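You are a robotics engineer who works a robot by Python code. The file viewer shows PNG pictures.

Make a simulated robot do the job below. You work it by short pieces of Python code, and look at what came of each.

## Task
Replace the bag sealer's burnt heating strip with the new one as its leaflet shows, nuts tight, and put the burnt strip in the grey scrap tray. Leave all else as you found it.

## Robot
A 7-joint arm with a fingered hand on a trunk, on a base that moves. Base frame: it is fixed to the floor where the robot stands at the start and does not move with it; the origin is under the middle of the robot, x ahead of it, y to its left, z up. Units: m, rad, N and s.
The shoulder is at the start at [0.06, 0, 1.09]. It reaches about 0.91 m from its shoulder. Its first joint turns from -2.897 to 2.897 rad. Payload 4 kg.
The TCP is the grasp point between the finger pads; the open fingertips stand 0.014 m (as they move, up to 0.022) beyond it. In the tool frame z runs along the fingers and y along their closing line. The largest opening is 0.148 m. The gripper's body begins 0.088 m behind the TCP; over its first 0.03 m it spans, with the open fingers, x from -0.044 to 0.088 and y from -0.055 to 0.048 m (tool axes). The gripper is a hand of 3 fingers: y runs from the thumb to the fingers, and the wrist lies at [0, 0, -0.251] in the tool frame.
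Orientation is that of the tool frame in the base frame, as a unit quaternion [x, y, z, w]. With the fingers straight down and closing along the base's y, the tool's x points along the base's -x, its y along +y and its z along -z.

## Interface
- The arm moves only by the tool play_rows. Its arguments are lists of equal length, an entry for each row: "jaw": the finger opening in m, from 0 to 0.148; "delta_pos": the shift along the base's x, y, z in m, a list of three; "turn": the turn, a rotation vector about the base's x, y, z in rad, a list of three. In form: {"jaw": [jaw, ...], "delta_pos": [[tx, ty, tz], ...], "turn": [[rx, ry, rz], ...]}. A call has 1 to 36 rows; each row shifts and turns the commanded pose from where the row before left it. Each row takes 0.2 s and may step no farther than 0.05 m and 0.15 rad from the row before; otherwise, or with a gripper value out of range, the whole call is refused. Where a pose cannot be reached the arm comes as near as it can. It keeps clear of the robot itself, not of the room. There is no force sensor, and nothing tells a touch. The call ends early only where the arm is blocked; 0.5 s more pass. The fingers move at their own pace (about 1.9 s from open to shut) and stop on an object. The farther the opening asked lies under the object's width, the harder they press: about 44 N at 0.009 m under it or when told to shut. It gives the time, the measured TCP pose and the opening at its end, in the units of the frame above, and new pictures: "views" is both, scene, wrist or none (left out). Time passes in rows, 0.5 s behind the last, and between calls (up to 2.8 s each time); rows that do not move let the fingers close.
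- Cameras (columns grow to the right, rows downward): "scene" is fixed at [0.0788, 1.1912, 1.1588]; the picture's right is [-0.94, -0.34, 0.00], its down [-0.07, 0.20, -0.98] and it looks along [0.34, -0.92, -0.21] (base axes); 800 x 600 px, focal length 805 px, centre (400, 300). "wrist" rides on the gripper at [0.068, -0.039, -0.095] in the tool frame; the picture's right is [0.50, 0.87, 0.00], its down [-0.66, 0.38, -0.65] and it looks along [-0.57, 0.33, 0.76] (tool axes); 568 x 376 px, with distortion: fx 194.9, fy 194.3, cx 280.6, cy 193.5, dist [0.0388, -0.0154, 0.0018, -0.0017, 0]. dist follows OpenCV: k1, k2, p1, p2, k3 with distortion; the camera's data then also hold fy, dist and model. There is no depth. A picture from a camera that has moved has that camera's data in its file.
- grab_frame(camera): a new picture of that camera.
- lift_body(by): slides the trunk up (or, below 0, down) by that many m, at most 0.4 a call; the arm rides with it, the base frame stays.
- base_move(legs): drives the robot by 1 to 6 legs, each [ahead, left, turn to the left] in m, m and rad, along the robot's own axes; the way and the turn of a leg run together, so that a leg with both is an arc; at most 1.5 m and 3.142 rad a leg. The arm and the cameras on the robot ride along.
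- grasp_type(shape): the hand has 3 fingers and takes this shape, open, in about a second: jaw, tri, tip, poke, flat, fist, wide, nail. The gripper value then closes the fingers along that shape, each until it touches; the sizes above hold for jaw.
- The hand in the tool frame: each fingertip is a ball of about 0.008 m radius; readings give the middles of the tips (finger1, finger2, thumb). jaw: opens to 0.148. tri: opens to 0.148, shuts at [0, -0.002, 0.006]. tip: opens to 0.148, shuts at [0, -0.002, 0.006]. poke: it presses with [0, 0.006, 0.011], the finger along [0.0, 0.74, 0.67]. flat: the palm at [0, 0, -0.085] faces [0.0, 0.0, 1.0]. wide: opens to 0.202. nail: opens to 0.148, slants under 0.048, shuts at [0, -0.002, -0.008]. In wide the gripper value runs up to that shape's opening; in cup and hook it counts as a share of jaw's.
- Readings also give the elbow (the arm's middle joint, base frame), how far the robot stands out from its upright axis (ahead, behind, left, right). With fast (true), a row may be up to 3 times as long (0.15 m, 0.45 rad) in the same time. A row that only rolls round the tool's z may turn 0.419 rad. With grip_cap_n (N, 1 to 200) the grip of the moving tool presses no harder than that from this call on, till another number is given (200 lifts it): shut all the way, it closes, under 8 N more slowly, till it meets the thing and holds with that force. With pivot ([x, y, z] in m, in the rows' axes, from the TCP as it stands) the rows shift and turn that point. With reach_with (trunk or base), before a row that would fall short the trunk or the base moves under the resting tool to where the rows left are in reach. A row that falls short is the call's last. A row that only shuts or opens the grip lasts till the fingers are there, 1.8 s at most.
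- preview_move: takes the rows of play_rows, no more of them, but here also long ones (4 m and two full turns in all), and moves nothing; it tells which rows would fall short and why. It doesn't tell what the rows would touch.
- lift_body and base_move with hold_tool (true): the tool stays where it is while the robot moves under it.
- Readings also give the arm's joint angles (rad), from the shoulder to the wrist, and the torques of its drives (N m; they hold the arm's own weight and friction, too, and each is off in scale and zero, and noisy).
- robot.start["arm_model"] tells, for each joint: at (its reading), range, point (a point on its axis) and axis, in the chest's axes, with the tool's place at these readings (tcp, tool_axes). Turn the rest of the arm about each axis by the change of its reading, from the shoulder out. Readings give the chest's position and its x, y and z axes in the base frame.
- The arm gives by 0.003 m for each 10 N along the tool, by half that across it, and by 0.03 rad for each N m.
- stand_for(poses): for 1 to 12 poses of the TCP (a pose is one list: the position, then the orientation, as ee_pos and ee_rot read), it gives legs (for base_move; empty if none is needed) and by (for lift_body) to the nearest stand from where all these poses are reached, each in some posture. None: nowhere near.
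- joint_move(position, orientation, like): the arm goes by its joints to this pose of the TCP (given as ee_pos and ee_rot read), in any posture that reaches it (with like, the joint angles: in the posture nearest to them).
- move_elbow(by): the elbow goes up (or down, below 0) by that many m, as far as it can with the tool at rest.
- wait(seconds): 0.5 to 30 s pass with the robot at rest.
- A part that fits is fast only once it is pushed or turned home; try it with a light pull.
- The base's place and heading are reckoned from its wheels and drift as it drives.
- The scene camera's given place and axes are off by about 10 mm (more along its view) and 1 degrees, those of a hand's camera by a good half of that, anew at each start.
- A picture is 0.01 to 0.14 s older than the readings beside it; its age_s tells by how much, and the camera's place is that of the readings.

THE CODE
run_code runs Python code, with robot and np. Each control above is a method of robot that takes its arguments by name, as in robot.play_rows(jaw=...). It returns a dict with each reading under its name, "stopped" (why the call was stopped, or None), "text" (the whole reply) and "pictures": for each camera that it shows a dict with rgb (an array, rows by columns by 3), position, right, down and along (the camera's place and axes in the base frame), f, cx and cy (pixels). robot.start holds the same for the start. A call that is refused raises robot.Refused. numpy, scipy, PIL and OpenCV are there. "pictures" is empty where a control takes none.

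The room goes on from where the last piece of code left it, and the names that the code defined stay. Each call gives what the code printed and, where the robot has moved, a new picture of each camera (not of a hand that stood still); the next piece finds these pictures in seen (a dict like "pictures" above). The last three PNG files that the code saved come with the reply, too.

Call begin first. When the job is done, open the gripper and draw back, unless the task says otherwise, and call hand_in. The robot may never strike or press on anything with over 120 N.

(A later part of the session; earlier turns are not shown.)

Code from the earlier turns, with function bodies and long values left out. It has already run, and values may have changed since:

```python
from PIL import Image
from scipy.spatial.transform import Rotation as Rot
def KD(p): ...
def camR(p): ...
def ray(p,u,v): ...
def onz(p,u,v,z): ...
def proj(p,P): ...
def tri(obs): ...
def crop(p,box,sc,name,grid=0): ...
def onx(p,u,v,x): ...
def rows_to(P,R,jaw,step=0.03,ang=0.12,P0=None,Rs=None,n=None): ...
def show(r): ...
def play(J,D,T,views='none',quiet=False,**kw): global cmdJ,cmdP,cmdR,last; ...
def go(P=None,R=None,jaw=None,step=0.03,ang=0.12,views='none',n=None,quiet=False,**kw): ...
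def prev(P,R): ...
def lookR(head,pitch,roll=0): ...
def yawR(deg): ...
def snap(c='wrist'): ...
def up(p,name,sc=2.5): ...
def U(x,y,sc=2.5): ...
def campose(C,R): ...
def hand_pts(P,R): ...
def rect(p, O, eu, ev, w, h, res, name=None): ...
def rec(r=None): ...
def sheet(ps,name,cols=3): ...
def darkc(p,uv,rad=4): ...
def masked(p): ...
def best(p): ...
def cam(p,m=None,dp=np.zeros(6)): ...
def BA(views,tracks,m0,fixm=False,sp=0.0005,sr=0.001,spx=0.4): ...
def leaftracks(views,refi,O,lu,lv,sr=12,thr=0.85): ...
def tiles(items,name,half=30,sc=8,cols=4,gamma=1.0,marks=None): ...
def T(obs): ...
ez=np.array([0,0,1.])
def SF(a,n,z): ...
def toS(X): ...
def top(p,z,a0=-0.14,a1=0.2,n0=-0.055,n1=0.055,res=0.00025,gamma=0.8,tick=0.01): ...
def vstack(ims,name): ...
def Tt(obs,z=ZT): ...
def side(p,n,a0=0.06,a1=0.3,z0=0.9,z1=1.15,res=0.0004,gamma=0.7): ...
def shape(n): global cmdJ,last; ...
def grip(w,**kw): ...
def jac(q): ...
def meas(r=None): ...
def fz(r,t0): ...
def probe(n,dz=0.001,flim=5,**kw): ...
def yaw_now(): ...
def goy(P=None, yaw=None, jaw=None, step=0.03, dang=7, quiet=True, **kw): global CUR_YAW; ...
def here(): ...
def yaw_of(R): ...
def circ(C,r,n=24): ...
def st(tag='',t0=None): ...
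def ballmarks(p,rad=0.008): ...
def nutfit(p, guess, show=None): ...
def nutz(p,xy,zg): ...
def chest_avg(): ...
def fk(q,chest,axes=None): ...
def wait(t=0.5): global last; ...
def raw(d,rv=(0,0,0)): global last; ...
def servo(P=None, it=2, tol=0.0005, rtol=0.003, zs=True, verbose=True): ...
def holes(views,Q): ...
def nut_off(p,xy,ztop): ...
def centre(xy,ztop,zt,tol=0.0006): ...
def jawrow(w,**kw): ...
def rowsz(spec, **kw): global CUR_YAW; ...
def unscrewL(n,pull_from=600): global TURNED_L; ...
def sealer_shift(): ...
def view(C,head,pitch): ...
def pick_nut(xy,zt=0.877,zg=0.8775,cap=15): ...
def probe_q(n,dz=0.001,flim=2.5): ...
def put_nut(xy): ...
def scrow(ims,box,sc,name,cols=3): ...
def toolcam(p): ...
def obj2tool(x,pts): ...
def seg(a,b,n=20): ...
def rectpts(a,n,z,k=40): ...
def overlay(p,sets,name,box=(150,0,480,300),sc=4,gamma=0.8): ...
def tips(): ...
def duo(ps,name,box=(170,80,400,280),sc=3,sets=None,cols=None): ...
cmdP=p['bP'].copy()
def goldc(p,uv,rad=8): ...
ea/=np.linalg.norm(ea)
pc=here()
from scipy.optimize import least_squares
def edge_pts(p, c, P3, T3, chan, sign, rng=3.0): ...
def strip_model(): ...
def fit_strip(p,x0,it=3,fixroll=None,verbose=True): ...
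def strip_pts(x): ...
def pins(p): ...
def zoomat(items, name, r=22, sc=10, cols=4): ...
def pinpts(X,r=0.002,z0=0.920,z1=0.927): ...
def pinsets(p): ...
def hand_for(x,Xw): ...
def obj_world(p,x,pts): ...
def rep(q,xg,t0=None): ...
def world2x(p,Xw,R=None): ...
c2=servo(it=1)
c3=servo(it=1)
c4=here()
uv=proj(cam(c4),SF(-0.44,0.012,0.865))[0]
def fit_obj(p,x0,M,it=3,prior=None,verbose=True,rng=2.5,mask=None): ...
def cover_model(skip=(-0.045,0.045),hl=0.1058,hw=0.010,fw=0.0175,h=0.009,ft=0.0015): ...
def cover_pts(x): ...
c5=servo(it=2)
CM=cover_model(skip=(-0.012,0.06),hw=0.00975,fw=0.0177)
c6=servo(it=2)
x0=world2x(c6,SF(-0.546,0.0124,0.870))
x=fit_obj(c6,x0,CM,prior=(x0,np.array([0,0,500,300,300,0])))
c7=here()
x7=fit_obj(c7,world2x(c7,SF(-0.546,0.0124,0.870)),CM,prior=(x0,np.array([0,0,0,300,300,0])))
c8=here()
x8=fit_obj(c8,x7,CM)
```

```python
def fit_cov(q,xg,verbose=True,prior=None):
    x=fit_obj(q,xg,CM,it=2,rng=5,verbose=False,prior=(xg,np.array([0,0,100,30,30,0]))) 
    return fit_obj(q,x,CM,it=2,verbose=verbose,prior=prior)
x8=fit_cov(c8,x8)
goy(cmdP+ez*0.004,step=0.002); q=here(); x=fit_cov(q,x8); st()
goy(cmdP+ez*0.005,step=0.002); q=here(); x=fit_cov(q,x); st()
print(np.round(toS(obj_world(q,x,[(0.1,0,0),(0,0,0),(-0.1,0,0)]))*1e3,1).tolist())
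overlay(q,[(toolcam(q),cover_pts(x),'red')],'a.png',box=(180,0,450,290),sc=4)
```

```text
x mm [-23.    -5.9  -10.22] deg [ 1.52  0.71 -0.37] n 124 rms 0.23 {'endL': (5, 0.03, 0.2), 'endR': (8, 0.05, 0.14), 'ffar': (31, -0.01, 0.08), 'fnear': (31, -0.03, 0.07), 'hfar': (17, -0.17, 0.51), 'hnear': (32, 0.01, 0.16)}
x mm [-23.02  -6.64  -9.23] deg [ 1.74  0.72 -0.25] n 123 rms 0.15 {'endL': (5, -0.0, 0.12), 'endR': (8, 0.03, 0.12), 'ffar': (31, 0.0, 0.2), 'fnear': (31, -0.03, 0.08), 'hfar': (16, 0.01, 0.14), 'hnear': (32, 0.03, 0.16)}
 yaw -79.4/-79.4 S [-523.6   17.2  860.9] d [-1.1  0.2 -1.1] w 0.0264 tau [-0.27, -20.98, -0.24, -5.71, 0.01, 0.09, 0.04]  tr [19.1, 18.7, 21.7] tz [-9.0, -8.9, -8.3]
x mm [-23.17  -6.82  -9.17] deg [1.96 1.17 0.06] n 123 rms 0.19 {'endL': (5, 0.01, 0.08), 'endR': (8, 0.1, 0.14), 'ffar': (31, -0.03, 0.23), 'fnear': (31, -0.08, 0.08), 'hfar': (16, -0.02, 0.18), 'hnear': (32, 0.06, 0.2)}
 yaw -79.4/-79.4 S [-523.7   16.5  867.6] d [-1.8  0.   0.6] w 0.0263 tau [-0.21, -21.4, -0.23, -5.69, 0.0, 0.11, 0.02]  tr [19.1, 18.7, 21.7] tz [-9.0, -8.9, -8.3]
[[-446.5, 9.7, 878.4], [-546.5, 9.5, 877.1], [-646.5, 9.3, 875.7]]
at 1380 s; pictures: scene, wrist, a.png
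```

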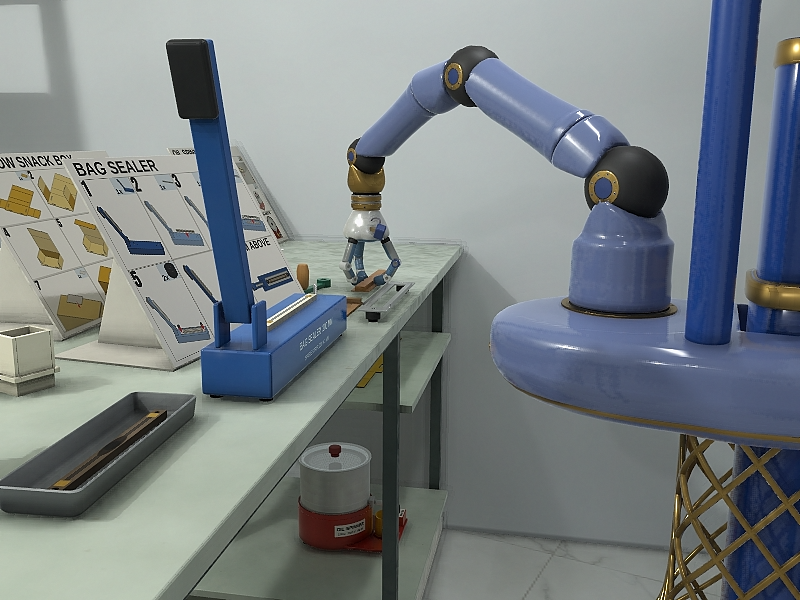

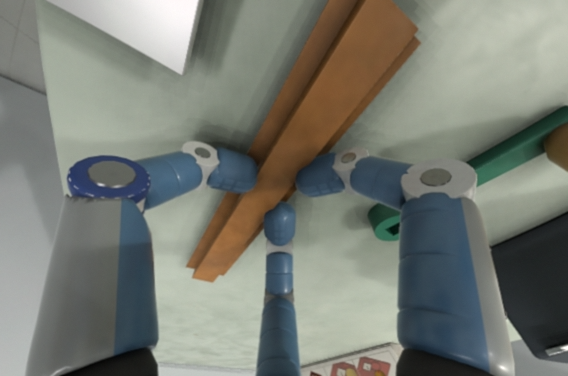

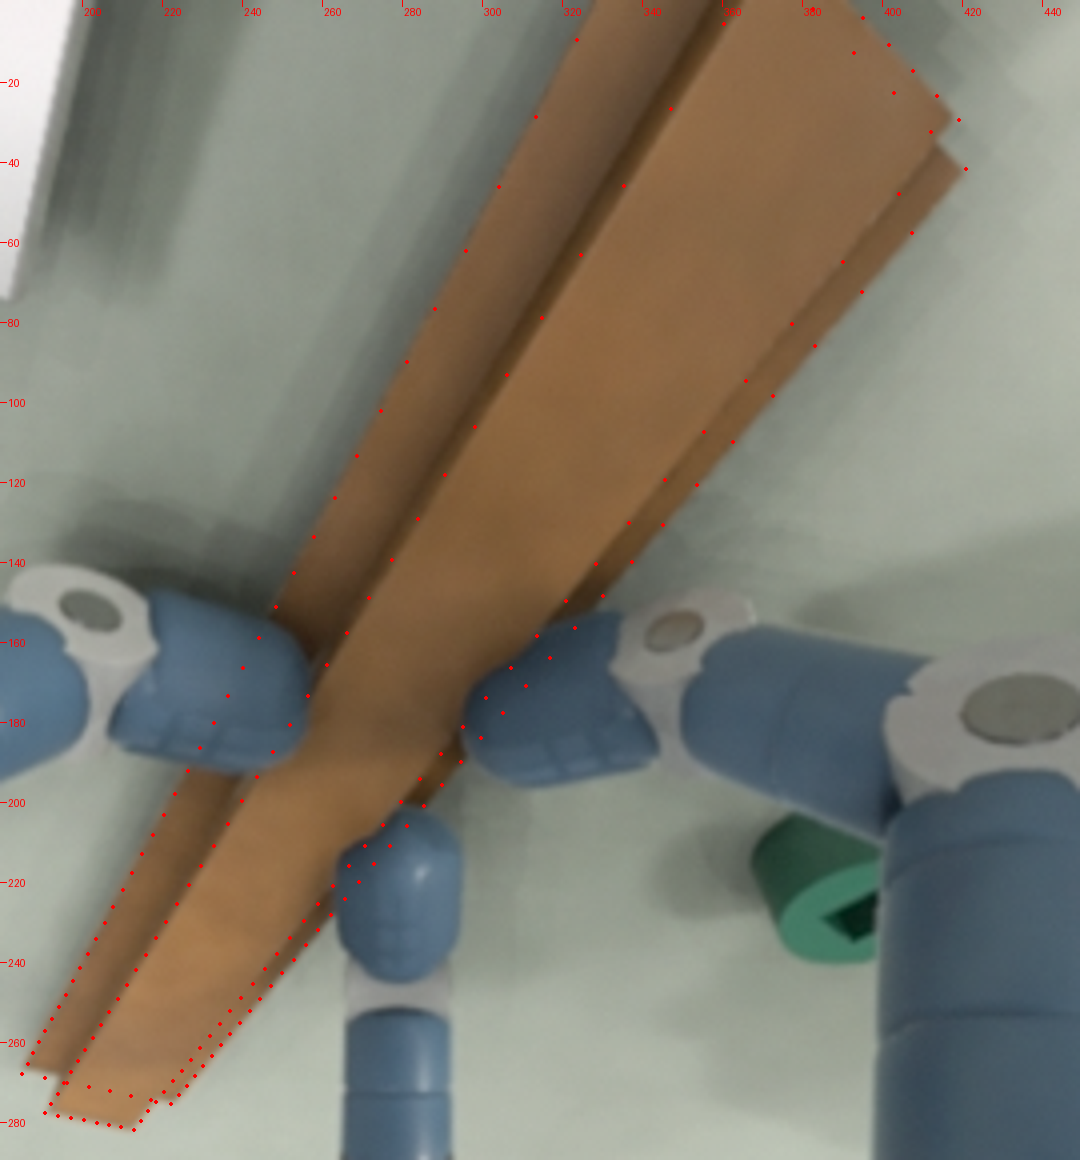

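```python
grip(0.0215); q=here(); x=fit_cov(q,x); st()
goy(cmdP+ez*0.006,step=0.003); wait(2); q=here(); x=fit_cov(q,x); st()
```

```text
grip 0.0215 -> 0.0255 [[0.0147, 0.0094, -0.0102], [-0.0145, 0.0097, -0.0101], [0.0001, -0.0217, -0.0083]]
x mm [-23.19  -7.09  -8.62] deg [3.49 2.33 0.04] n 122 rms 0.17 {'endL': (5, 0.02, 0.15), 'endR': (8, 0.13, 0.19), 'ffar': (31, -0.04, 0.15), 'fnear': (31, -0.09, 0.08), 'hfar': (15, -0.08, 0.22), 'hnear': (32, 0.05, 0.16)}
 yaw -79.4/-79.4 S [-523.7   16.4  867.7] d [-1.8 -0.   0.7] w 0.0253 tau [-0.28, -21.45, -0.17, -5.59, -0.02, 0.08, 0.02]  tr [17.4, 17.7, 21.7] tz [-10.2, -8.7, -8.3]
x mm [-23.32  -6.47  -6.61] deg [ 5.96  5.04 -0.24] n 120 rms 0.19 {'endL': (5, 0.02, 0.06), 'endR': (8, 0.17, 0.14), 'ffar': (32, -0.11, 0.18), 'fnear': (31, -0.14, 0.09), 'hfar': (12, 0.01, 0.27), 'hnear': (32, 0.08, 0.15)}
 yaw -79.4/-79.5 S [-523.5   17.4  874.5] d [-0.9  0.4  1.5] w 0.0231 tau [-0.26, -21.56, -0.11, -5.65, -0.02, 0.09, 0.02]  tr [15.8, 15.6, 21.7] tz [-10.8, -11.1, -8.3]
at 1385 s; pictures: scene, wrist
```

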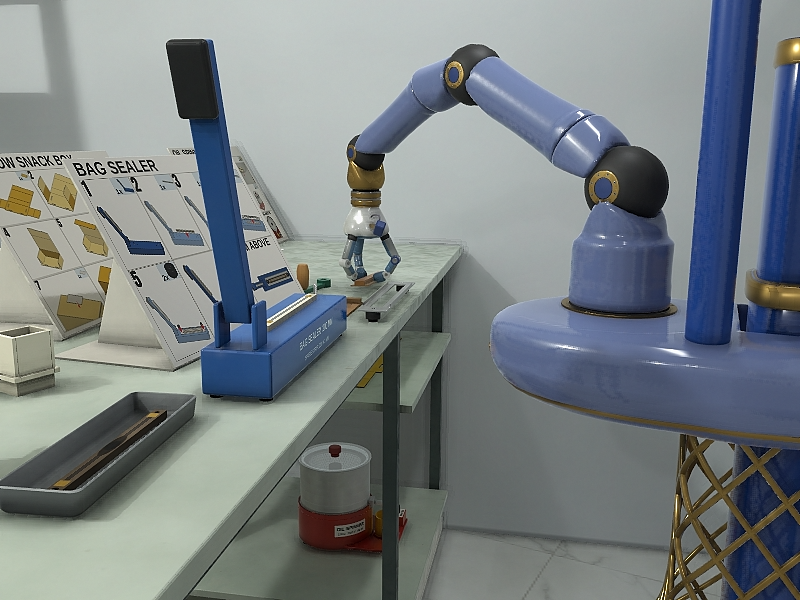

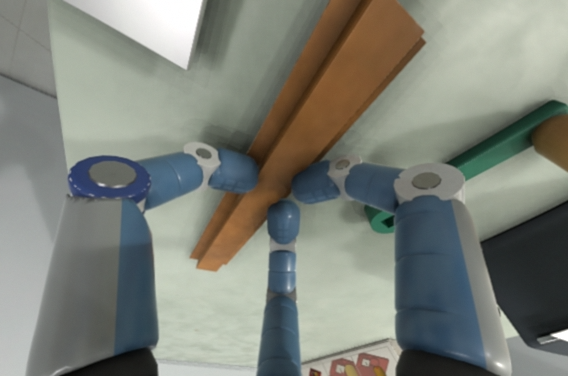

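```python
goy(SF(-0.524,0.0182,0.867),step=0.003); probe(9,flim=3); q=here(); x=fit_cov(q,np.r_[x[:2],-0.007,0.03,0.01,0]); 
grip(0.038); goy(cmdP+ez*0.012,step=0.004); goy(SF(-0.524,0.0182,0.885),step=0.006); q=servo(it=1)
x0=world2x(q,SF(-0.546,0.012,0.870)); x=fit_cov(q,x0); Wc=toS(obj_world(q,x,[(0.1,0,0),(0,0,0),(-0.1,0,0)])); print(np.round(Wc*1e3,1).tolist())
```

```text
cmdz 866.0 z 866.5 d 0.5 Fz -0.0 [-0.28, -21.24, -0.36, -5.9, -0.01, 0.03, 0.04] tipz [-10.8, -11.1, -8.3]
cmdz 865.0 z 865.8 d 0.8 Fz 0.2 [-0.2, -21.07, -0.18, -5.84, -0.01, 0.05, 0.02] tipz [-10.8, -11.1, -8.3]
cmdz 864.0 z 864.4 d 0.4 Fz 0.9 [-0.48, -21.95, -0.11, -5.37, -0.01, 0.04, 0.04] tipz [-10.8, -11.1, -8.3]
cmdz 863.0 z 864.4 d 1.4 Fz 0.4 [-0.41, -20.96, -0.18, -5.77, 0.01, 0.01, 0.03] tipz [-10.8, -11.1, -8.3]
cmdz 862.0 z 863.7 d 1.7 Fz 2.2 [-0.03, -20.21, -0.09, -5.2, 0.04, -0.04, -0.01] tipz [-10.8, -11.4, -8.3]
cmdz 861.0 z 861.9 d 0.9 Fz 2.5 [-0.27, -19.32, -0.3, -5.25, -0.01, -0.01, 0.03] tipz [-11.8, -12.0, -7.5]
cmdz 860.0 z 860.9 d 0.9 Fz 3.6 [-0.35, -19.47, -0.12, -4.76, 0.02, 0.02, 0.01] tipz [-11.8, -12.0, -7.5]
x mm [-22.79  -6.64  -8.95] deg [ 1.96  0.68 -0.31] n 123 rms 0.15 {'endL': (4, 0.01, 0.05), 'endR': (8, 0.07, 0.15), 'ffar': (32, -0.02, 0.11), 'fnear': (31, -0.05, 0.11), 'hfar': (16, -0.05, 0.19), 'hnear': (32, 0.03, 0.17)}
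grip 0.038 -> 0.0353 [[0.0193, 0.012, -0.0093], [-0.0189, 0.0109, -0.0103], [-0.0008, -0.0247, -0.0098]]
servo res mm [-1.4  0.1 -0.2] rot [ 0.0035  0.0009 -0.    ]
x mm [-23.51  -5.75  14.32] deg [1.26 0.24 0.04] n 127 rms 0.12 {'endL': (7, 0.0, 0.08), 'endR': (8, 0.02, 0.09), 'ffar': (32, -0.02, 0.09), 'fnear': (31, -0.04, 0.07), 'hfar': (17, 0.06, 0.16), 'hnear': (32, 0.05, 0.16)}
[[-447.1, 11.2, 871.2], [-547.1, 11.1, 870.4], [-647.1, 11.0, 869.6]]
at 1395 s; pictures: scene, wrist
```

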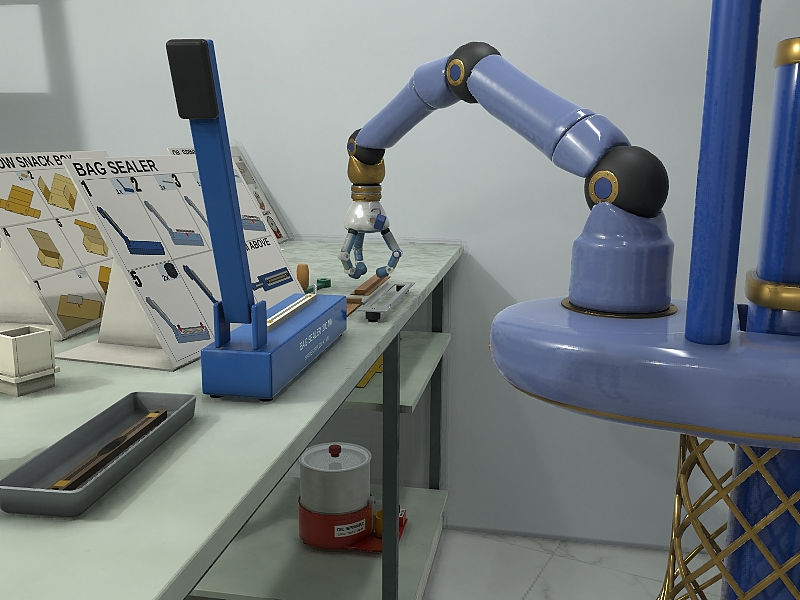

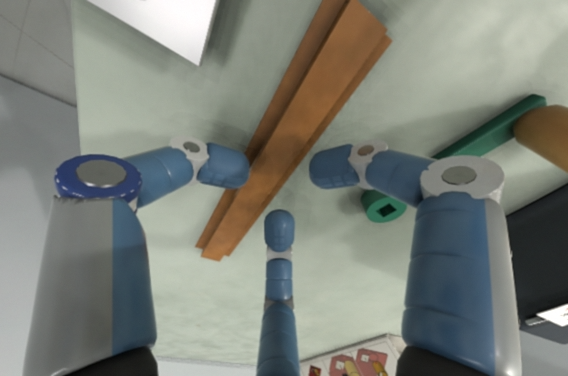

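```python
CM=cover_model(skip=(-0.035,0.036),hw=0.00975,fw=0.0177)
goy(SF(-0.547,0.0172,0.880),step=0.01); servo(it=1); goy(SF(-0.547,0.0172,0.867),step=0.005); c6=servo(it=2)
x0=world2x(c6,SF(-0.547,0.0111,0.8703)); print(np.round(x0[:3]*1e3,2)); x=fit_cov(c6,x0)
probe(12,flim=6)
c7=here(); x0=world2x(c7,SF(-0.547,0.0111,0.8703)); print(np.round(x0[:3]*1e3,2)); x7=fit_cov(c7,x0)
grip(0.025,grip_cap_n=10); c8=here(); x8=fit_cov(c8,x7); st()
goy(cmdP+ez*0.004,step=0.002); q=here(); x=fit_cov(q,x8); st()
goy(cmdP+ez*0.006,step=0.002); q=here(); x=fit_cov(q,x); st()
wait(3); q=here(); x=fit_cov(q,x); st()
```

```text
servo res mm [ 0.1 -0.1 -0. ] rot [0.0037 0.0009 0.0013]
servo res mm [-0.4 -0.5  0.9] rot [-0.0044 -0.0017  0.    ]
[ 0.43 -5.58 -2.36]
x mm [ 1.33 -5.66 -3.18] deg [1.46 0.59 0.05] n 107 rms 0.16 {'endR': (8, 0.0, 0.19), 'ffar': (28, 0.0, 0.18), 'fnear': (25, -0.0, 0.09), 'hfar': (20, -0.04, 0.2), 'hnear': (26, 0.01, 0.13)}
cmdz 866.0 z 866.4 d 0.4 Fz -0.0 [-0.16, -21.97, -0.03, -5.76, -0.01, 0.05, 0.01] tipz [-8.4, -8.1, -7.5]
cmdz 865.0 z 864.9 d -0.1 Fz 0.4 [-0.21, -21.92, -0.06, -5.59, -0.01, 0.02, 0.01] tipz [-8.4, -8.1, -7.5]
cmdz 864.0 z 864.1 d 0.1 Fz 0.7 [-0.27, -21.83, -0.05, -5.48, -0.02, 0.06, 0.03] tipz [-8.4, -8.1, -7.5]
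cmdz 863.0 z 864.1 d 1.1 Fz 0.1 [-0.25, -21.51, -0.17, -5.83, -0.01, 0.01, 0.01] tipz [-8.4, -8.1, -7.5]
cmdz 862.0 z 863.2 d 1.2 Fz 0.8 [-0.1, -21.55, 0.01, -5.51, -0.01, 0.1, 0.02] tipz [-8.4, -8.0, -7.5]
cmdz 861.0 z 863.2 d 2.2 Fz 1.2 [-0.19, -21.83, -0.22, -5.26, -0.04, 0.08, 0.02] tipz [-8.4, -8.0, -7.5]
cmdz 860.0 z 861.7 d 1.7 Fz 3.6 [-0.12, -19.58, -0.2, -4.71, -0.04, 0.07, -0.01] tipz [-8.4, -8.0, -7.5]
cmdz 859.0 z 861.7 d 2.7 Fz 2.8 [-0.11, -19.32, -0.22, -5.1, -0.06, 0.06, 0.03] tipz [-8.4, -8.0, -7.5]
cmdz 858.0 z 861.1 d 3.1 Fz 5.2 [-0.21, -19.08, -0.17, -4.1, -0.01, -0.05, 0.02] tipz [-8.5, -9.1, -7.5]
cmdz 857.0 z 861.0 d 4.0 Fz 7.8 [-0.1, -16.58, -0.09, -3.55, 0.0, -0.05, 0.02] tipz [-8.5, -8.6, -7.5]
[ 1.65 -6.21 -8.79]
x mm [ 2.09 -6.14 -9.44] deg [1.81 0.59 0.09] n 108 rms 0.14 {'endR': (8, -0.0, 0.16), 'ffar': (28, 0.01, 0.09), 'fnear': (25, 0.0, 0.08), 'hfar': (21, -0.04, 0.22), 'hnear': (26, 0.0, 0.15)}
grip 0.025 -> 0.0262 [[0.0144, 0.0097, -0.0105], [-0.0142, 0.01, -0.0107], [-0.0003, -0.0214, -0.0106]]
x mm [  1.88  -6.29 -10.79] deg [1.59 0.61 0.07] n 108 rms 0.14 {'endR': (8, 0.01, 0.18), 'ffar': (29, -0.0, 0.1), 'fnear': (25, -0.01, 0.07), 'hfar': (20, -0.0, 0.18), 'hnear': (26, 0.04, 0.18)}
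 yaw -79.4/-79.4 S [-548.1   16.8  860. ] d [-0.2 -1.1  3. ] w 0.0256 tau [0.0, -18.47, -0.04, -3.72, -0.01, 0.04, 0.01]  tr [17.3, 17.4, 21.7] tz [-9.7, -10.7, -9.4]
x mm [ 1.78 -6.92 -9.3 ] deg [ 1.52  0.58 -0.12] n 108 rms 0.19 {'endR': (8, -0.01, 0.14), 'ffar': (29, 0.03, 0.3), 'fnear': (25, -0.01, 0.08), 'hfar': (20, 0.03, 0.14), 'hnear': (26, 0.04, 0.17)}
 yaw -79.4/-79.4 S [-547.5   17.8  862. ] d [ 0.7 -0.4  1. ] w 0.0255 tau [-0.22, -21.76, -0.14, -5.35, 0.02, 0.04, 0.01]  tr [17.8, 19.0, 23.5] tz [-9.0, -9.5, -8.5]
x mm [ 2.44 -6.69 -9.37] deg [2.58 0.47 0.51] n 108 rms 0.16 {'endR': (8, 0.02, 0.25), 'ffar': (29, 0.03, 0.18), 'fnear': (25, -0.02, 0.07), 'hfar': (20, 0.0, 0.17), 'hnear': (26, 0.04, 0.17)}
 yaw -79.4/-79.4 S [-548.6   17.   867. ] d [ 0.1 -1.6 -0. ] w 0.0262 tau [-0.17, -22.05, -0.16, -5.78, 0.02, 0.12, 0.04]  tr [19.2, 18.5, 21.5] tz [-9.0, -8.2, -8.3]
x mm [ 2.46 -6.52 -8.03] deg [ 2.57 -1.27  0.47] n 108 rms 0.14 {'endR': (8, -0.0, 0.18), 'ffar': (29, 0.0, 0.13), 'fnear': (25, -0.02, 0.07), 'hfar': (20, 0.02, 0.16), 'hnear': (26, 0.05, 0.18)}
 yaw -79.4/-79.4 S [-548.4   16.8  867. ] d [-0.1 -1.5 -0. ] w 0.0251 tau [-0.29, -22.12, -0.11, -5.82, -0.03, 0.08, 0.01]  tr [19.2, 18.5, 22.9] tz [-9.0, -8.2, -7.6]
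at 1414 s; pictures: scene, wrist
```

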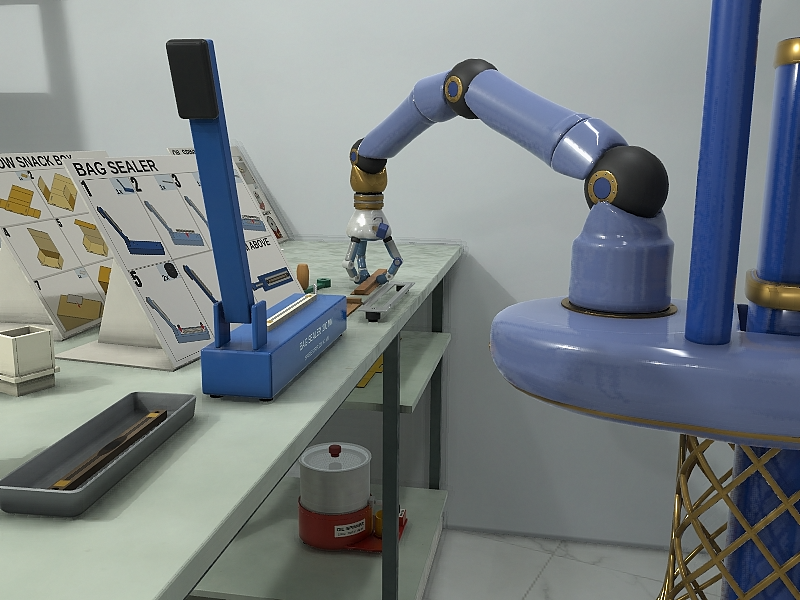

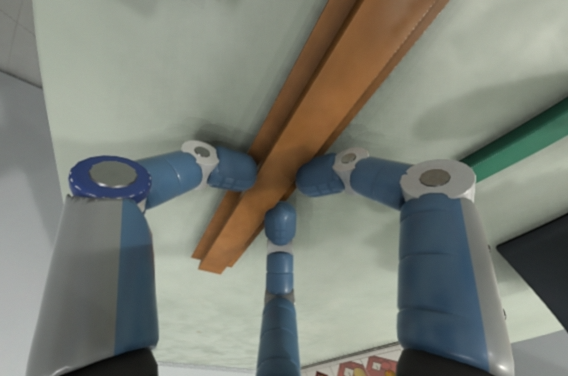

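```python
grip(0.0215); q=here(); x=fit_cov(q,x); st()
for i in range(3):
    wait(2); q=here(); x=fit_cov(q,x); print(tips())
print(np.round(toS(obj_world(q,x,[(0.1,0,-0.0095),(0,0,-0.0095),(-0.1,0,-0.0095)]))*1e3,1).tolist())
```

```text
grip 0.0215 -> 0.0215 [[0.0139, 0.0099, -0.0087], [-0.0124, 0.0099, -0.0098], [0.0003, -0.0223, -0.0077]]
x mm [ 4.81 -6.28 -7.48] deg [10.47  0.42  0.21] n 102 rms 0.15 {'endR': (8, -0.0, 0.25), 'ffar': (28, 0.02, 0.16), 'fnear': (24, -0.02, 0.09), 'hfar': (17, -0.0, 0.17), 'hnear': (25, 0.02, 0.11)}
 yaw -79.4/-79.4 S [-548.4   16.8  867.2] d [-0.1 -1.5  0.2] w 0.0223 tau [-0.18, -21.42, -0.3, -5.43, -0.04, 0.17, 0.02]  tr [16.7, 17.3, 22.2] tz [-8.8, -8.9, -8.6]
x mm [ 4.62 -6.23 -7.28] deg [10.06  0.48  0.17] n 103 rms 0.18 {'endR': (8, -0.02, 0.22), 'ffar': (28, 0.02, 0.1), 'fnear': (24, 0.0, 0.09), 'hfar': (18, -0.09, 0.34), 'hnear': (25, -0.0, 0.09)}
[[13.6, 9.7, -8.8], [-14.2, 9.9, -8.9], [-0.3, -22.1, -7.1]]
x mm [ 4.74 -6.24 -7.31] deg [10.07  0.46  0.18] n 103 rms 0.18 {'endR': (8, -0.0, 0.18), 'ffar': (28, 0.04, 0.14), 'fnear': (24, 0.01, 0.08), 'hfar': (18, -0.11, 0.32), 'hnear': (25, -0.02, 0.11)}
[[13.6, 9.7, -8.8], [-14.2, 9.9, -8.9], [-0.3, -22.1, -7.1]]
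x mm [ 4.71 -6.23 -7.23] deg [10.01  0.44  0.19] n 103 rms 0.18 {'endR': (8, -0.01, 0.23), 'ffar': (28, 0.03, 0.14), 'fnear': (24, 0.0, 0.09), 'hfar': (18, -0.08, 0.32), 'hnear': (25, -0.0, 0.1)}
[[13.6, 9.7, -8.8], [-14.2, 9.9, -8.9], [-0.3, -22.1, -7.1]]
[[-443.5, 9.5, 865.4], [-543.4, 9.0, 865.1], [-643.4, 8.5, 864.7]]
at 1424 s; pictures: scene, wrist
```

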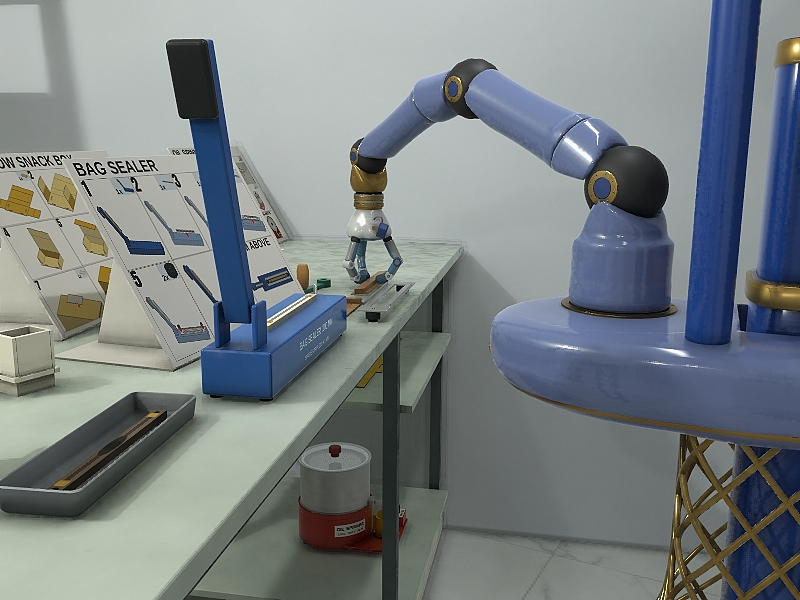

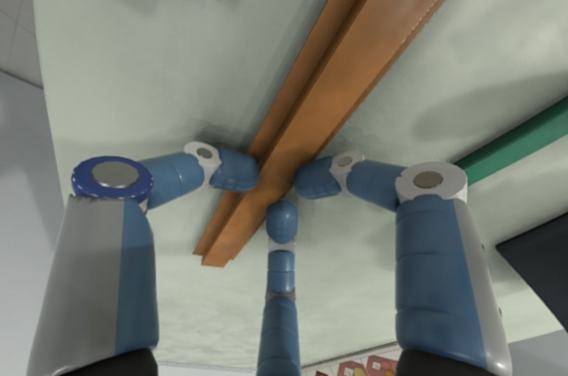

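```python
probe_q(10,flim=3); grip(0.038); goy(cmdP+ez*0.012,step=0.004); goy(SF(-0.524,0.017,0.885),step=0.008); q=servo(it=1)
CMl=cover_model(skip=(-0.012,0.06),hw=0.00975,fw=0.0177); CMc=CM; CM=CMl
x=fit_cov(q,world2x(q,SF(-0.545,0.010,0.870))); CM=CMc
Wc=toS(obj_world(q,x,[(0.1,0,0),(0,0,0),(-0.1,0,0)])); print(np.round(Wc*1e3,1).tolist())
ac,nc=Wc[1,:2]
goy(SF(ac,nc+0.006,0.880),step=0.01); servo(it=1); goy(SF(ac,nc+0.006,0.866),step=0.005); c6=servo(it=2)
x0=world2x(c6,SF(ac,nc,0.8703)); print(np.round(x0[:3]*1e3,2)); x=fit_cov(c6,x0)
probe_q(12,flim=6.5)
c7=here(); x0=world2x(c7,SF(ac,nc,0.8703)); print(np.round(x0[:3]*1e3,2)); x7=fit_cov(c7,x0)
grip(0.021,grip_cap_n=10); c8=here(); x8=fit_cov(c8,x7); st()
goy(cmdP+ez*0.004,step=0.002); q=here(); x=fit_cov(q,x8); st()
goy(cmdP+ez*0.006,step=0.002); q=here(); x=fit_cov(q,x); st()
for i in range(2): wait(2); q=here(); x=fit_cov(q,x); print(tips())
```

```text
probe: cmdz 860.0 z 862.0 F 3.7 steps 7
grip 0.038 -> 0.0345 [[0.0175, 0.0111, -0.0096], [-0.0163, 0.0112, -0.0099], [0.0002, -0.0296, -0.0078]]
servo res mm [1.4 0.  0.3] rot [0.0029 0.0015 0.001 ]
x mm [-51.08  -4.57  -1.99] deg [ 6.87  5.55 -0.84] n 64 rms 0.89 {'ffar': (15, 0.4, 0.61), 'fnear': (17, 0.25, 0.59), 'hfar': (10, -1.64, 0.91), 'hnear': (22, -0.15, 0.25)}
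[[-475.9, 12.9, 897.2], [-575.3, 13.8, 887.1], [-674.8, 14.8, 877.1]]
servo res mm [ 0.3 -1.3  0.1] rot [-0.0054 -0.001   0.0004]
servo res mm [ 0.3  0.2 -0.7] rot [ 0.0041  0.0027 -0.0002]
[-0.08 -6.29 -5.01]
x mm [11.07 -4.55 -6.56] deg [ 5.   -3.29  1.47] n 90 rms 0.67 {'endR': (8, -0.02, 0.47), 'ffar': (26, 0.13, 0.87), 'fnear': (23, 0.08, 0.3), 'hfar': (9, -0.21, 0.37), 'hnear': (24, -0.19, 0.74)}
probe: cmdz 858.0 z 860.5 F 7.4 steps 8
[ 0.44 -4.81 -9.52]
x mm [  1.86  -5.11 -10.44] deg [2.19 0.55 0.13] n 107 rms 0.13 {'endR': (8, -0.01, 0.21), 'ffar': (28, 0.01, 0.1), 'fnear': (25, 0.01, 0.06), 'hfar': (20, -0.02, 0.16), 'hnear': (26, -0.0, 0.15)}
grip 0.021 -> 0.0357 [[0.0109, 0.0111, -0.011], [-0.0108, 0.0103, -0.0112], [0.0002, -0.027, -0.0081]]
x mm [  1.44  -5.03 -11.18] deg [-0.51  0.55  0.1 ] n 109 rms 0.13 {'endR': (8, -0.01, 0.14), 'ffar': (30, 0.0, 0.14), 'fnear': (25, -0.01, 0.08), 'hfar': (20, 0.0, 0.15), 'hnear': (26, 0.04, 0.15)}
 yaw -79.4/-79.4 S [-575.4   18.3  860.5] d [-1.5 -0.4  2.5] w 0.0356 tau [-0.34, -19.55, 0.07, -4.46, 0.13, -0.09, 0.03]  tr [15.6, 14.9, 27.0] tz [-11.0, -11.2, -8.1]
x mm [  1.19  -6.31 -10.73] deg [-3.59  0.5   0.  ] n 109 rms 0.15 {'endR': (8, -0.02, 0.2), 'ffar': (30, -0.01, 0.09), 'fnear': (25, -0.02, 0.07), 'hfar': (20, 0.03, 0.15), 'hnear': (26, 0.06, 0.21)}
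 yaw -79.4/-79.4 S [-575.4   17.9  861.4] d [-1.9 -0.4 -0.6] w 0.0353 tau [-0.3, -22.26, -0.34, -5.62, 0.0, 0.11, 0.05]  tr [14.7, 14.4, 26.8] tz [-11.2, -10.4, -7.3]
x mm [ 17.54  -8.24 -14.01] deg [6.59 0.29 0.1 ] n 53 rms 0.31 {'endL': (1, -0.01, 0.0), 'endR': (8, 0.0, 0.43), 'ffar': (1, 0.66, 0.0), 'fnear': (20, 0.05, 0.08), 'hfar': (1, -1.64, 0.0), 'hnear': (22, -0.05, 0.1)}
 yaw -79.4/-79.5 S [-576.8   18.8  868.1] d [-0.8 -1.6  0.1] w 0.0212 tau [-0.25, -22.96, -0.24, -5.85, 0.0, 0.1, 0.0]  tr [15.2, 14.9, 22.9] tz [-9.5, -9.4, -8.2]
x mm [ 15.82  -8.15 -13.5 ] deg [7.7  0.67 0.16] n 54 rms 0.26 {'endL': (1, 0.05, 0.0), 'endR': (8, 0.03, 0.33), 'ffar': (1, -0.09, 0.0), 'fnear': (21, 0.01, 0.06), 'hfar': (1, -1.61, 0.0), 'hnear': (22, -0.03, 0.1)}
[[12.5, 8.7, -9.5], [-13.1, 8.9, -8.7], [1.2, -22.9, -8.2]]
x mm [ 4.58 -7.4  -7.3 ] deg [12.51  0.53 -0.04] n 103 rms 0.26 {'endR': (8, 0.01, 0.25), 'ffar': (29, 0.06, 0.42), 'fnear': (24, -0.01, 0.09), 'hfar': (17, 0.01, 0.17), 'hnear': (25, 0.02, 0.12)}
[[12.5, 8.7, -9.5], [-13.1, 8.9, -8.7], [1.2, -22.9, -8.2]]
at 1455 s; pictures: scene, wrist
```

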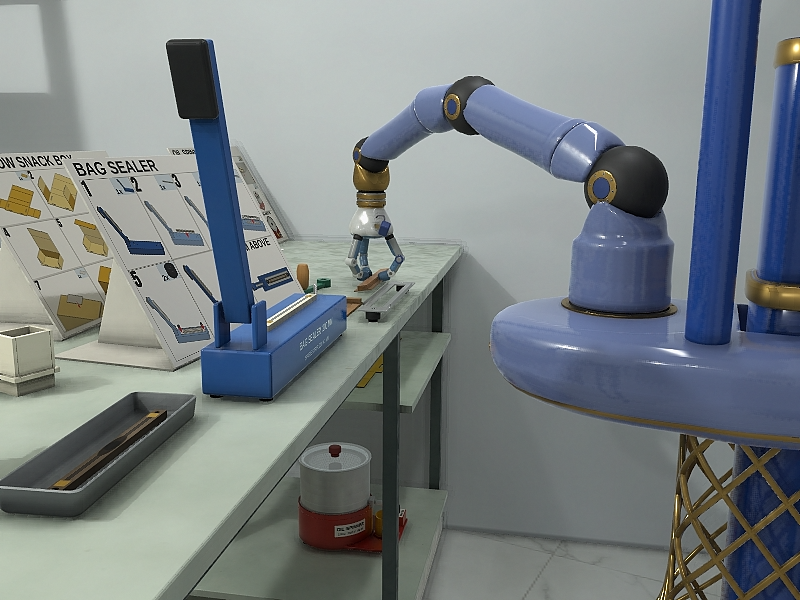

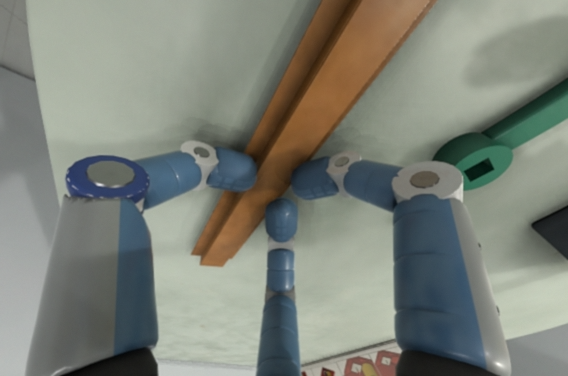

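```python
q=here(); x=fit_cov(q,x); x=fit_cov(q,x); print(tips())
a=overlay(q,[(toolcam(q),cover_pts(x),'red')],None,box=(185,190,275,280),sc=10); b=overlay(c7,[(toolcam(c7),cover_pts(x7),'red')],None,box=(185,190,275,280),sc=10)
S=Image.new('RGB',(a.width*2,a.height)); S.paste(a,(0,0)); S.paste(b,(a.width,0)); S.save('a.png')
a=overlay(q,[(toolcam(q),cover_pts(x),'red')],None,box=(230,0,455,215),sc=4); b=overlay(c7,[(toolcam(c7),cover_pts(x7),'red')],None,box=(230,0,455,215),sc=4)
S=Image.new('RGB',(a.width*2,a.height)); S.paste(a,(0,0)); S.paste(b,(a.width,0)); S.save('b.png')
```

```text
x mm [ 4.78 -7.4  -7.3 ] deg [12.48  0.49 -0.03] n 102 rms 0.13 {'endR': (8, -0.0, 0.23), 'ffar': (28, -0.0, 0.09), 'fnear': (24, -0.01, 0.08), 'hfar': (17, 0.0, 0.21), 'hnear': (25, 0.01, 0.11)}
x mm [ 4.87 -7.4  -7.3 ] deg [12.48  0.47 -0.02] n 102 rms 0.13 {'endR': (8, -0.0, 0.23), 'ffar': (28, -0.0, 0.09), 'fnear': (24, -0.01, 0.08), 'hfar': (17, 0.01, 0.21), 'hnear': (25, 0.02, 0.11)}
[[12.5, 8.7, -9.5], [-13.1, 8.9, -8.7], [1.2, -22.9, -8.2]]
at 1456 s; pictures: scene, wrist, a.png, b.png
```

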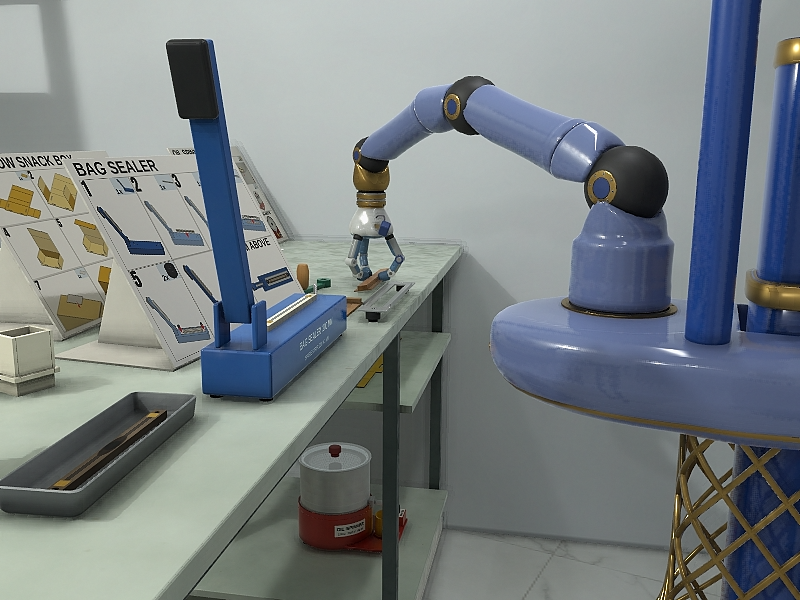

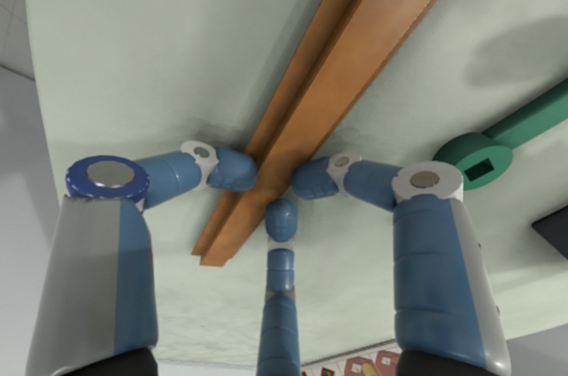

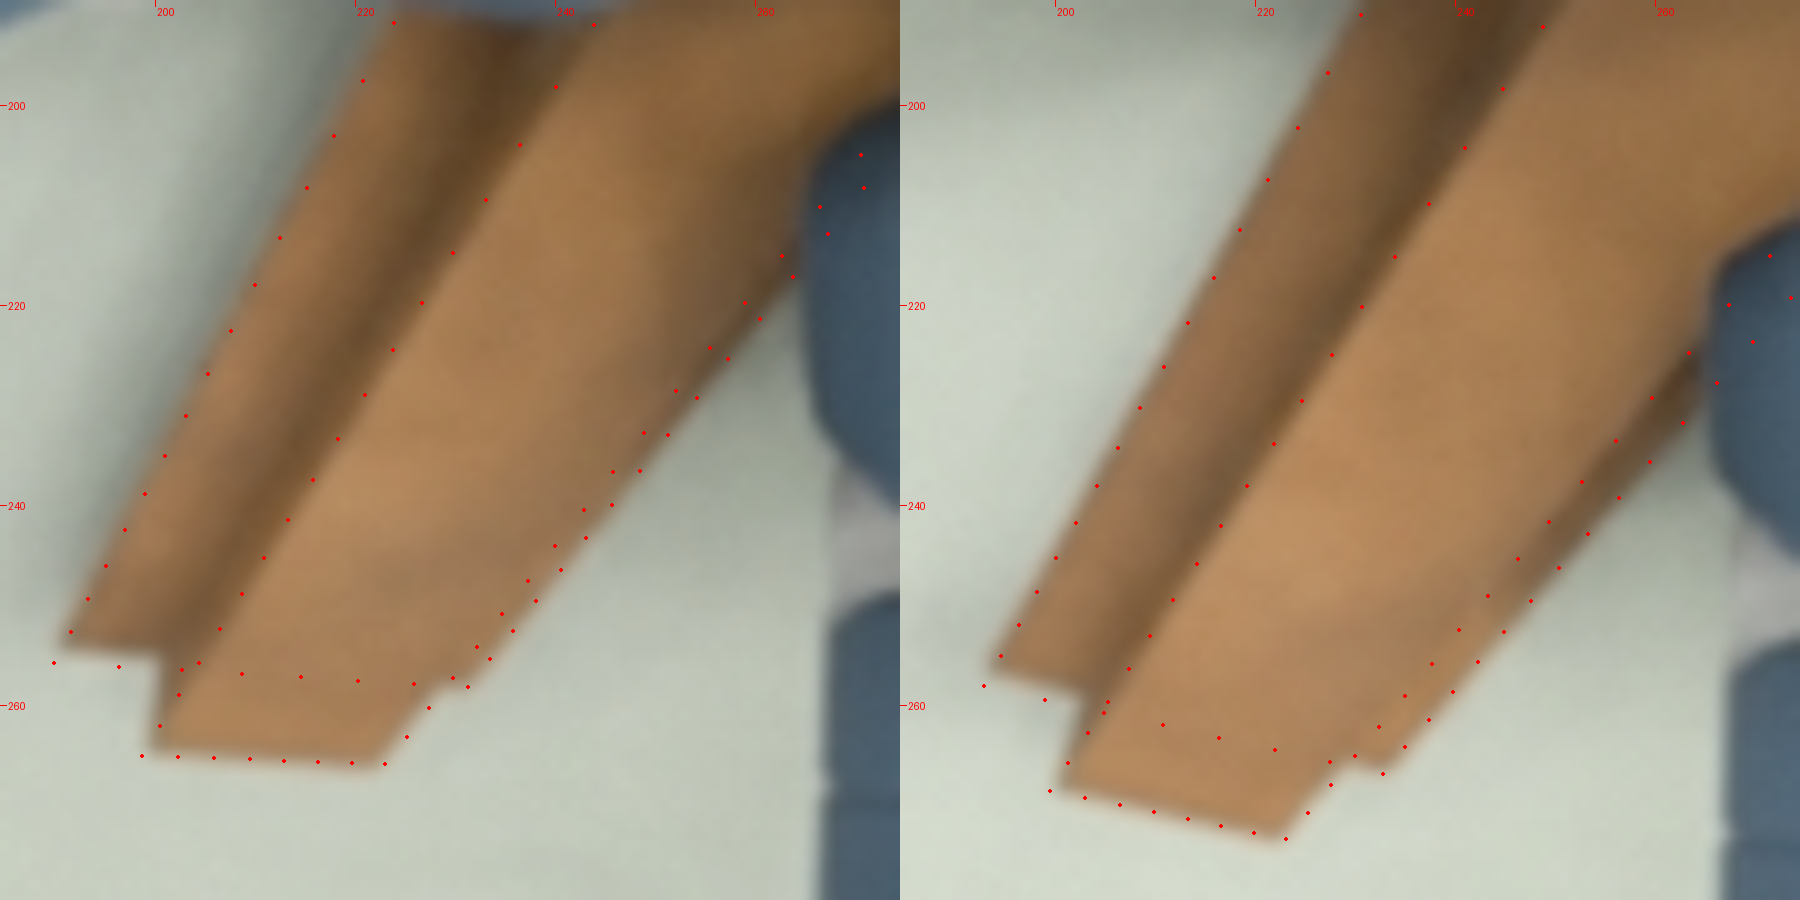

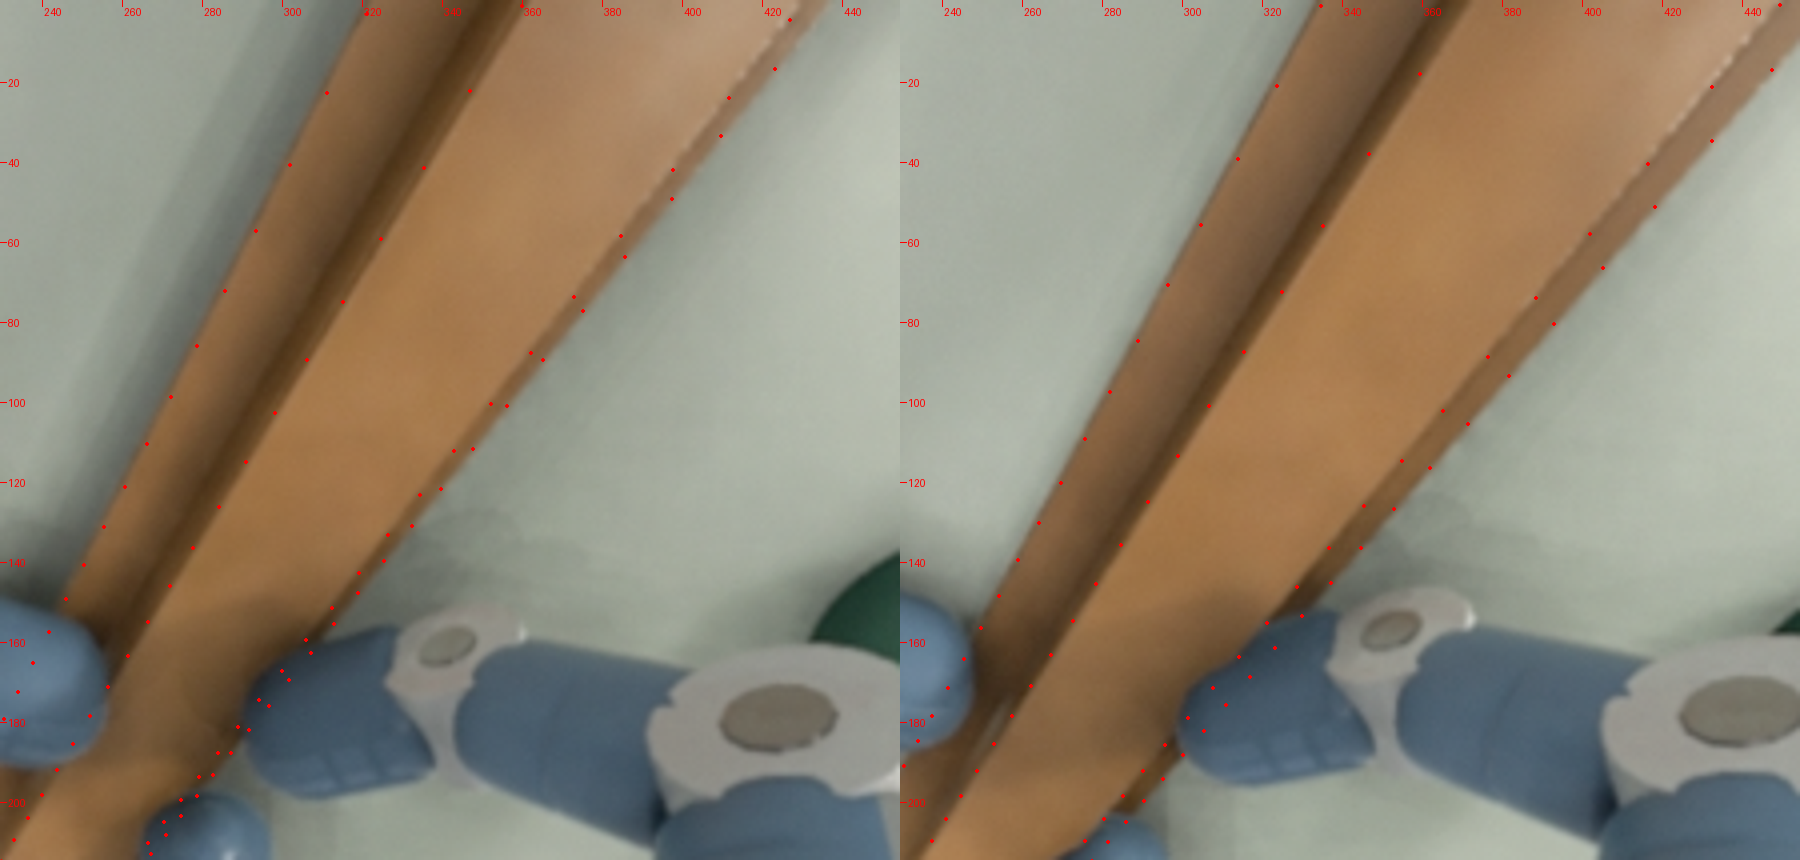

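```python
def cov_M(d,skip):
    hl,hw,fw,hf,ft=d; M=[]
    for x in np.arange(-0.097,0.103,0.004):
        if skip[0]<x<skip[1]: continue
        M.append(((x,fw,-hf),(1,0,0),(0,1,0),'RB',-1,'ffar')); M.append(((x,-fw,-hf-ft),(1,0,0),(0,-1,0),'RB',-1,'fnear'))
        M.append(((x,hw,0),(1,0,0),(0,1,0),'R',-1,'hfar')); M.append(((x,-hw,0),(1,0,0),(0,-1,0),'R',-1,'hnear'))
    for y in np.arange(-0.007,0.0071,0.002):
        M.append(((hl,y,0),(0,1,0),(1,0,0),'RB',-1,'endL')); M.append(((-hl,y,0),(0,1,0),(-1,0,0),'RB',-1,'endR'))
    for y in (-0.0155,-0.0145,-0.0135):
        M.append(((-hl,y,-hf),(0,1,0),(-1,0,0),'RB',-1,'fendR'))
    return M
def meas_edges(p,x,M,rng=2.5):
    c=toolcam(p); rgb=p['rgb'].astype('f4'); ch={'R':rgb[...,0],'B':rgb[...,2],'RB':rgb[...,0]-rgb[...,2],'L':rgb.mean(2)}; Rm=Rot.from_rotvec(x[3:]); out=[]
    for i,(X,t,n,cn,sg,tag) in enumerate(M):
        if tag=='hfar' and x[3]>0.1 and X[0]<0.03: continue
        o=edge_pts(p,c,[obj2tool(x,[X])[0]],[(Rm.apply(t),Rm.apply(n))],ch[cn],sg,rng)[0]
        if o: out.append((i,o[0],o[1]))
    return out
qr=q; xr=x.copy()
d0=np.array([0.1058,0.00975,0.0177,0.008,0.001])
sets=[]
for pp,xg,sk in [(c2,world2x(c2,SF(-0.546,0.012,0.870)),(-0.03,0.03)),(c5,world2x(c5,SF(-0.5468,0.0124,0.870)),(-0.012,0.06)),(c7,x7,(-0.035,0.036)),(c8,x8,(-0.035,0.036)),(qr,xr,(-0.035,0.036))]:
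    CM=cover_model(skip=sk,hw=0.00975,fw=0.0177); xg=fit_cov(pp,xg,verbose=False); sets.append((pp,xg,sk,meas_edges(pp,xg,cov_M(d0,sk))))
def resj(v):
    d=v[:5]; r=[]
    for k,(pp,xg,sk,ob) in enumerate(sets):
        M=cov_M(d,sk); Xs=np.array([M[o[0]][0] for o in ob]); U=np.array([o[1] for o in ob]); N=np.array([o[2] for o in ob])
        w=np.array([2 if 'end' in M[o[0]][5] else 1 for o in ob])
        y=v[5+6*k:11+6*k]; r.append(((proj(toolcam(pp),obj2tool(y,Xs))-U)*N).sum(1)*w)
        if k<2:
            x0=world2x(pp,SF(-0.546,0.012,0.870)); r.append((y-x0)[3:5]*200)
    r.append([(d[0]-0.1058)*1e4,(d[4]-0.001)*500])
    return np.concatenate(r)
v0=np.r_[d0,np.concatenate([s[1] for s in sets])]
s=least_squares(resj,v0,loss='soft_l1',f_scale=0.3,x_scale=np.r_[[.001]*5,np.tile([.001]*3+[.01]*3,5)])
print(np.round(s.x[:5]*1e3,2),resj(s.x).std())
for k in range(5): y=s.x[5+6*k:11+6*k]; print(np.round(y[:3]*1e3,2),np.round(np.degrees(y[3:]),2))
dcov=s.x[:5]
```

```text
[105.8    9.72  17.81   8.26   1.16] 0.14255468619575093
[-27.01  -6.42  60.69] [-0.03 -0.07 -0.34]
[-22.18  -5.36  20.72] [ 0.02 -0.05 -0.34]
[ 0.2  -4.85 -9.65] [0.61 0.56 0.13]
[  0.33  -4.87 -10.65] [-1.88  0.55  0.11]
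[ 1.44 -6.89 -5.57] [10.41  0.49 -0.01]
at 1456 s; pictures: none, as the robot has not moved
```

```python
CM=[m for m in cov_M(dcov,(-0.035,0.036)) if not(m[5]=='hfar' and m[0][0]<0.03)]
for i,m in enumerate(list(CM)):
    if 'end' in m[5]: CM.append(m)
xr=s.x[-6:].copy(); xr=fit_cov(qr,xr)
xh=np.array([0.0016,-0.0069,-0.0056,np.radians(10),np.radians(0.1),0])
P,R=hand_for(xh,SF(-0.56,0.012,0.882)); go(P,R,step=0.004,ang=0.03,quiet=True); q=here(); x=fit_cov(q,xr); print(tips())
go(cmdP+ez*0.012,step=0.012,quiet=True); go(cmdP-ez*0.012,step=0.012,quiet=True); go(cmdP+ea*0.03,step=0.02,quiet=True); wait(2); q=here(); x=fit_cov(q,xr); print(tips())
```

```text
x mm [ 1.42 -6.89 -5.58] deg [10.45  0.51 -0.01] n 116 rms 0.17 {'endR': (16, -0.04, 0.08), 'fendR': (6, 0.11, 0.1), 'ffar': (30, 0.04, 0.29), 'fnear': (25, 0.0, 0.08), 'hfar': (13, 0.01, 0.15), 'hnear': (26, 0.01, 0.1)}
x mm [ 1.85 -6.96 -5.85] deg [10.68  0.59  0.01] n 116 rms 0.16 {'endR': (16, -0.06, 0.09), 'fendR': (6, 0.15, 0.06), 'ffar': (30, 0.03, 0.26), 'fnear': (25, 0.0, 0.1), 'hfar': (13, 0.03, 0.12), 'hnear': (26, 0.01, 0.1)}
[[12.5, 8.7, -9.5], [-13.1, 8.9, -8.7], [1.2, -22.9, -8.2]]
x mm [ 1.3  -6.7  -5.72] deg [11.43 -0.82  0.38] n 116 rms 0.16 {'endR': (16, -0.03, 0.09), 'fendR': (6, 0.08, 0.06), 'ffar': (30, 0.05, 0.22), 'fnear': (25, 0.03, 0.09), 'hfar': (13, -0.14, 0.23), 'hnear': (26, -0.04, 0.09)}
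[[12.5, 8.7, -9.5], [-13.0, 9.2, -9.1], [1.2, -22.9, -8.2]]
at 1463 s; pictures: scene, wrist
```

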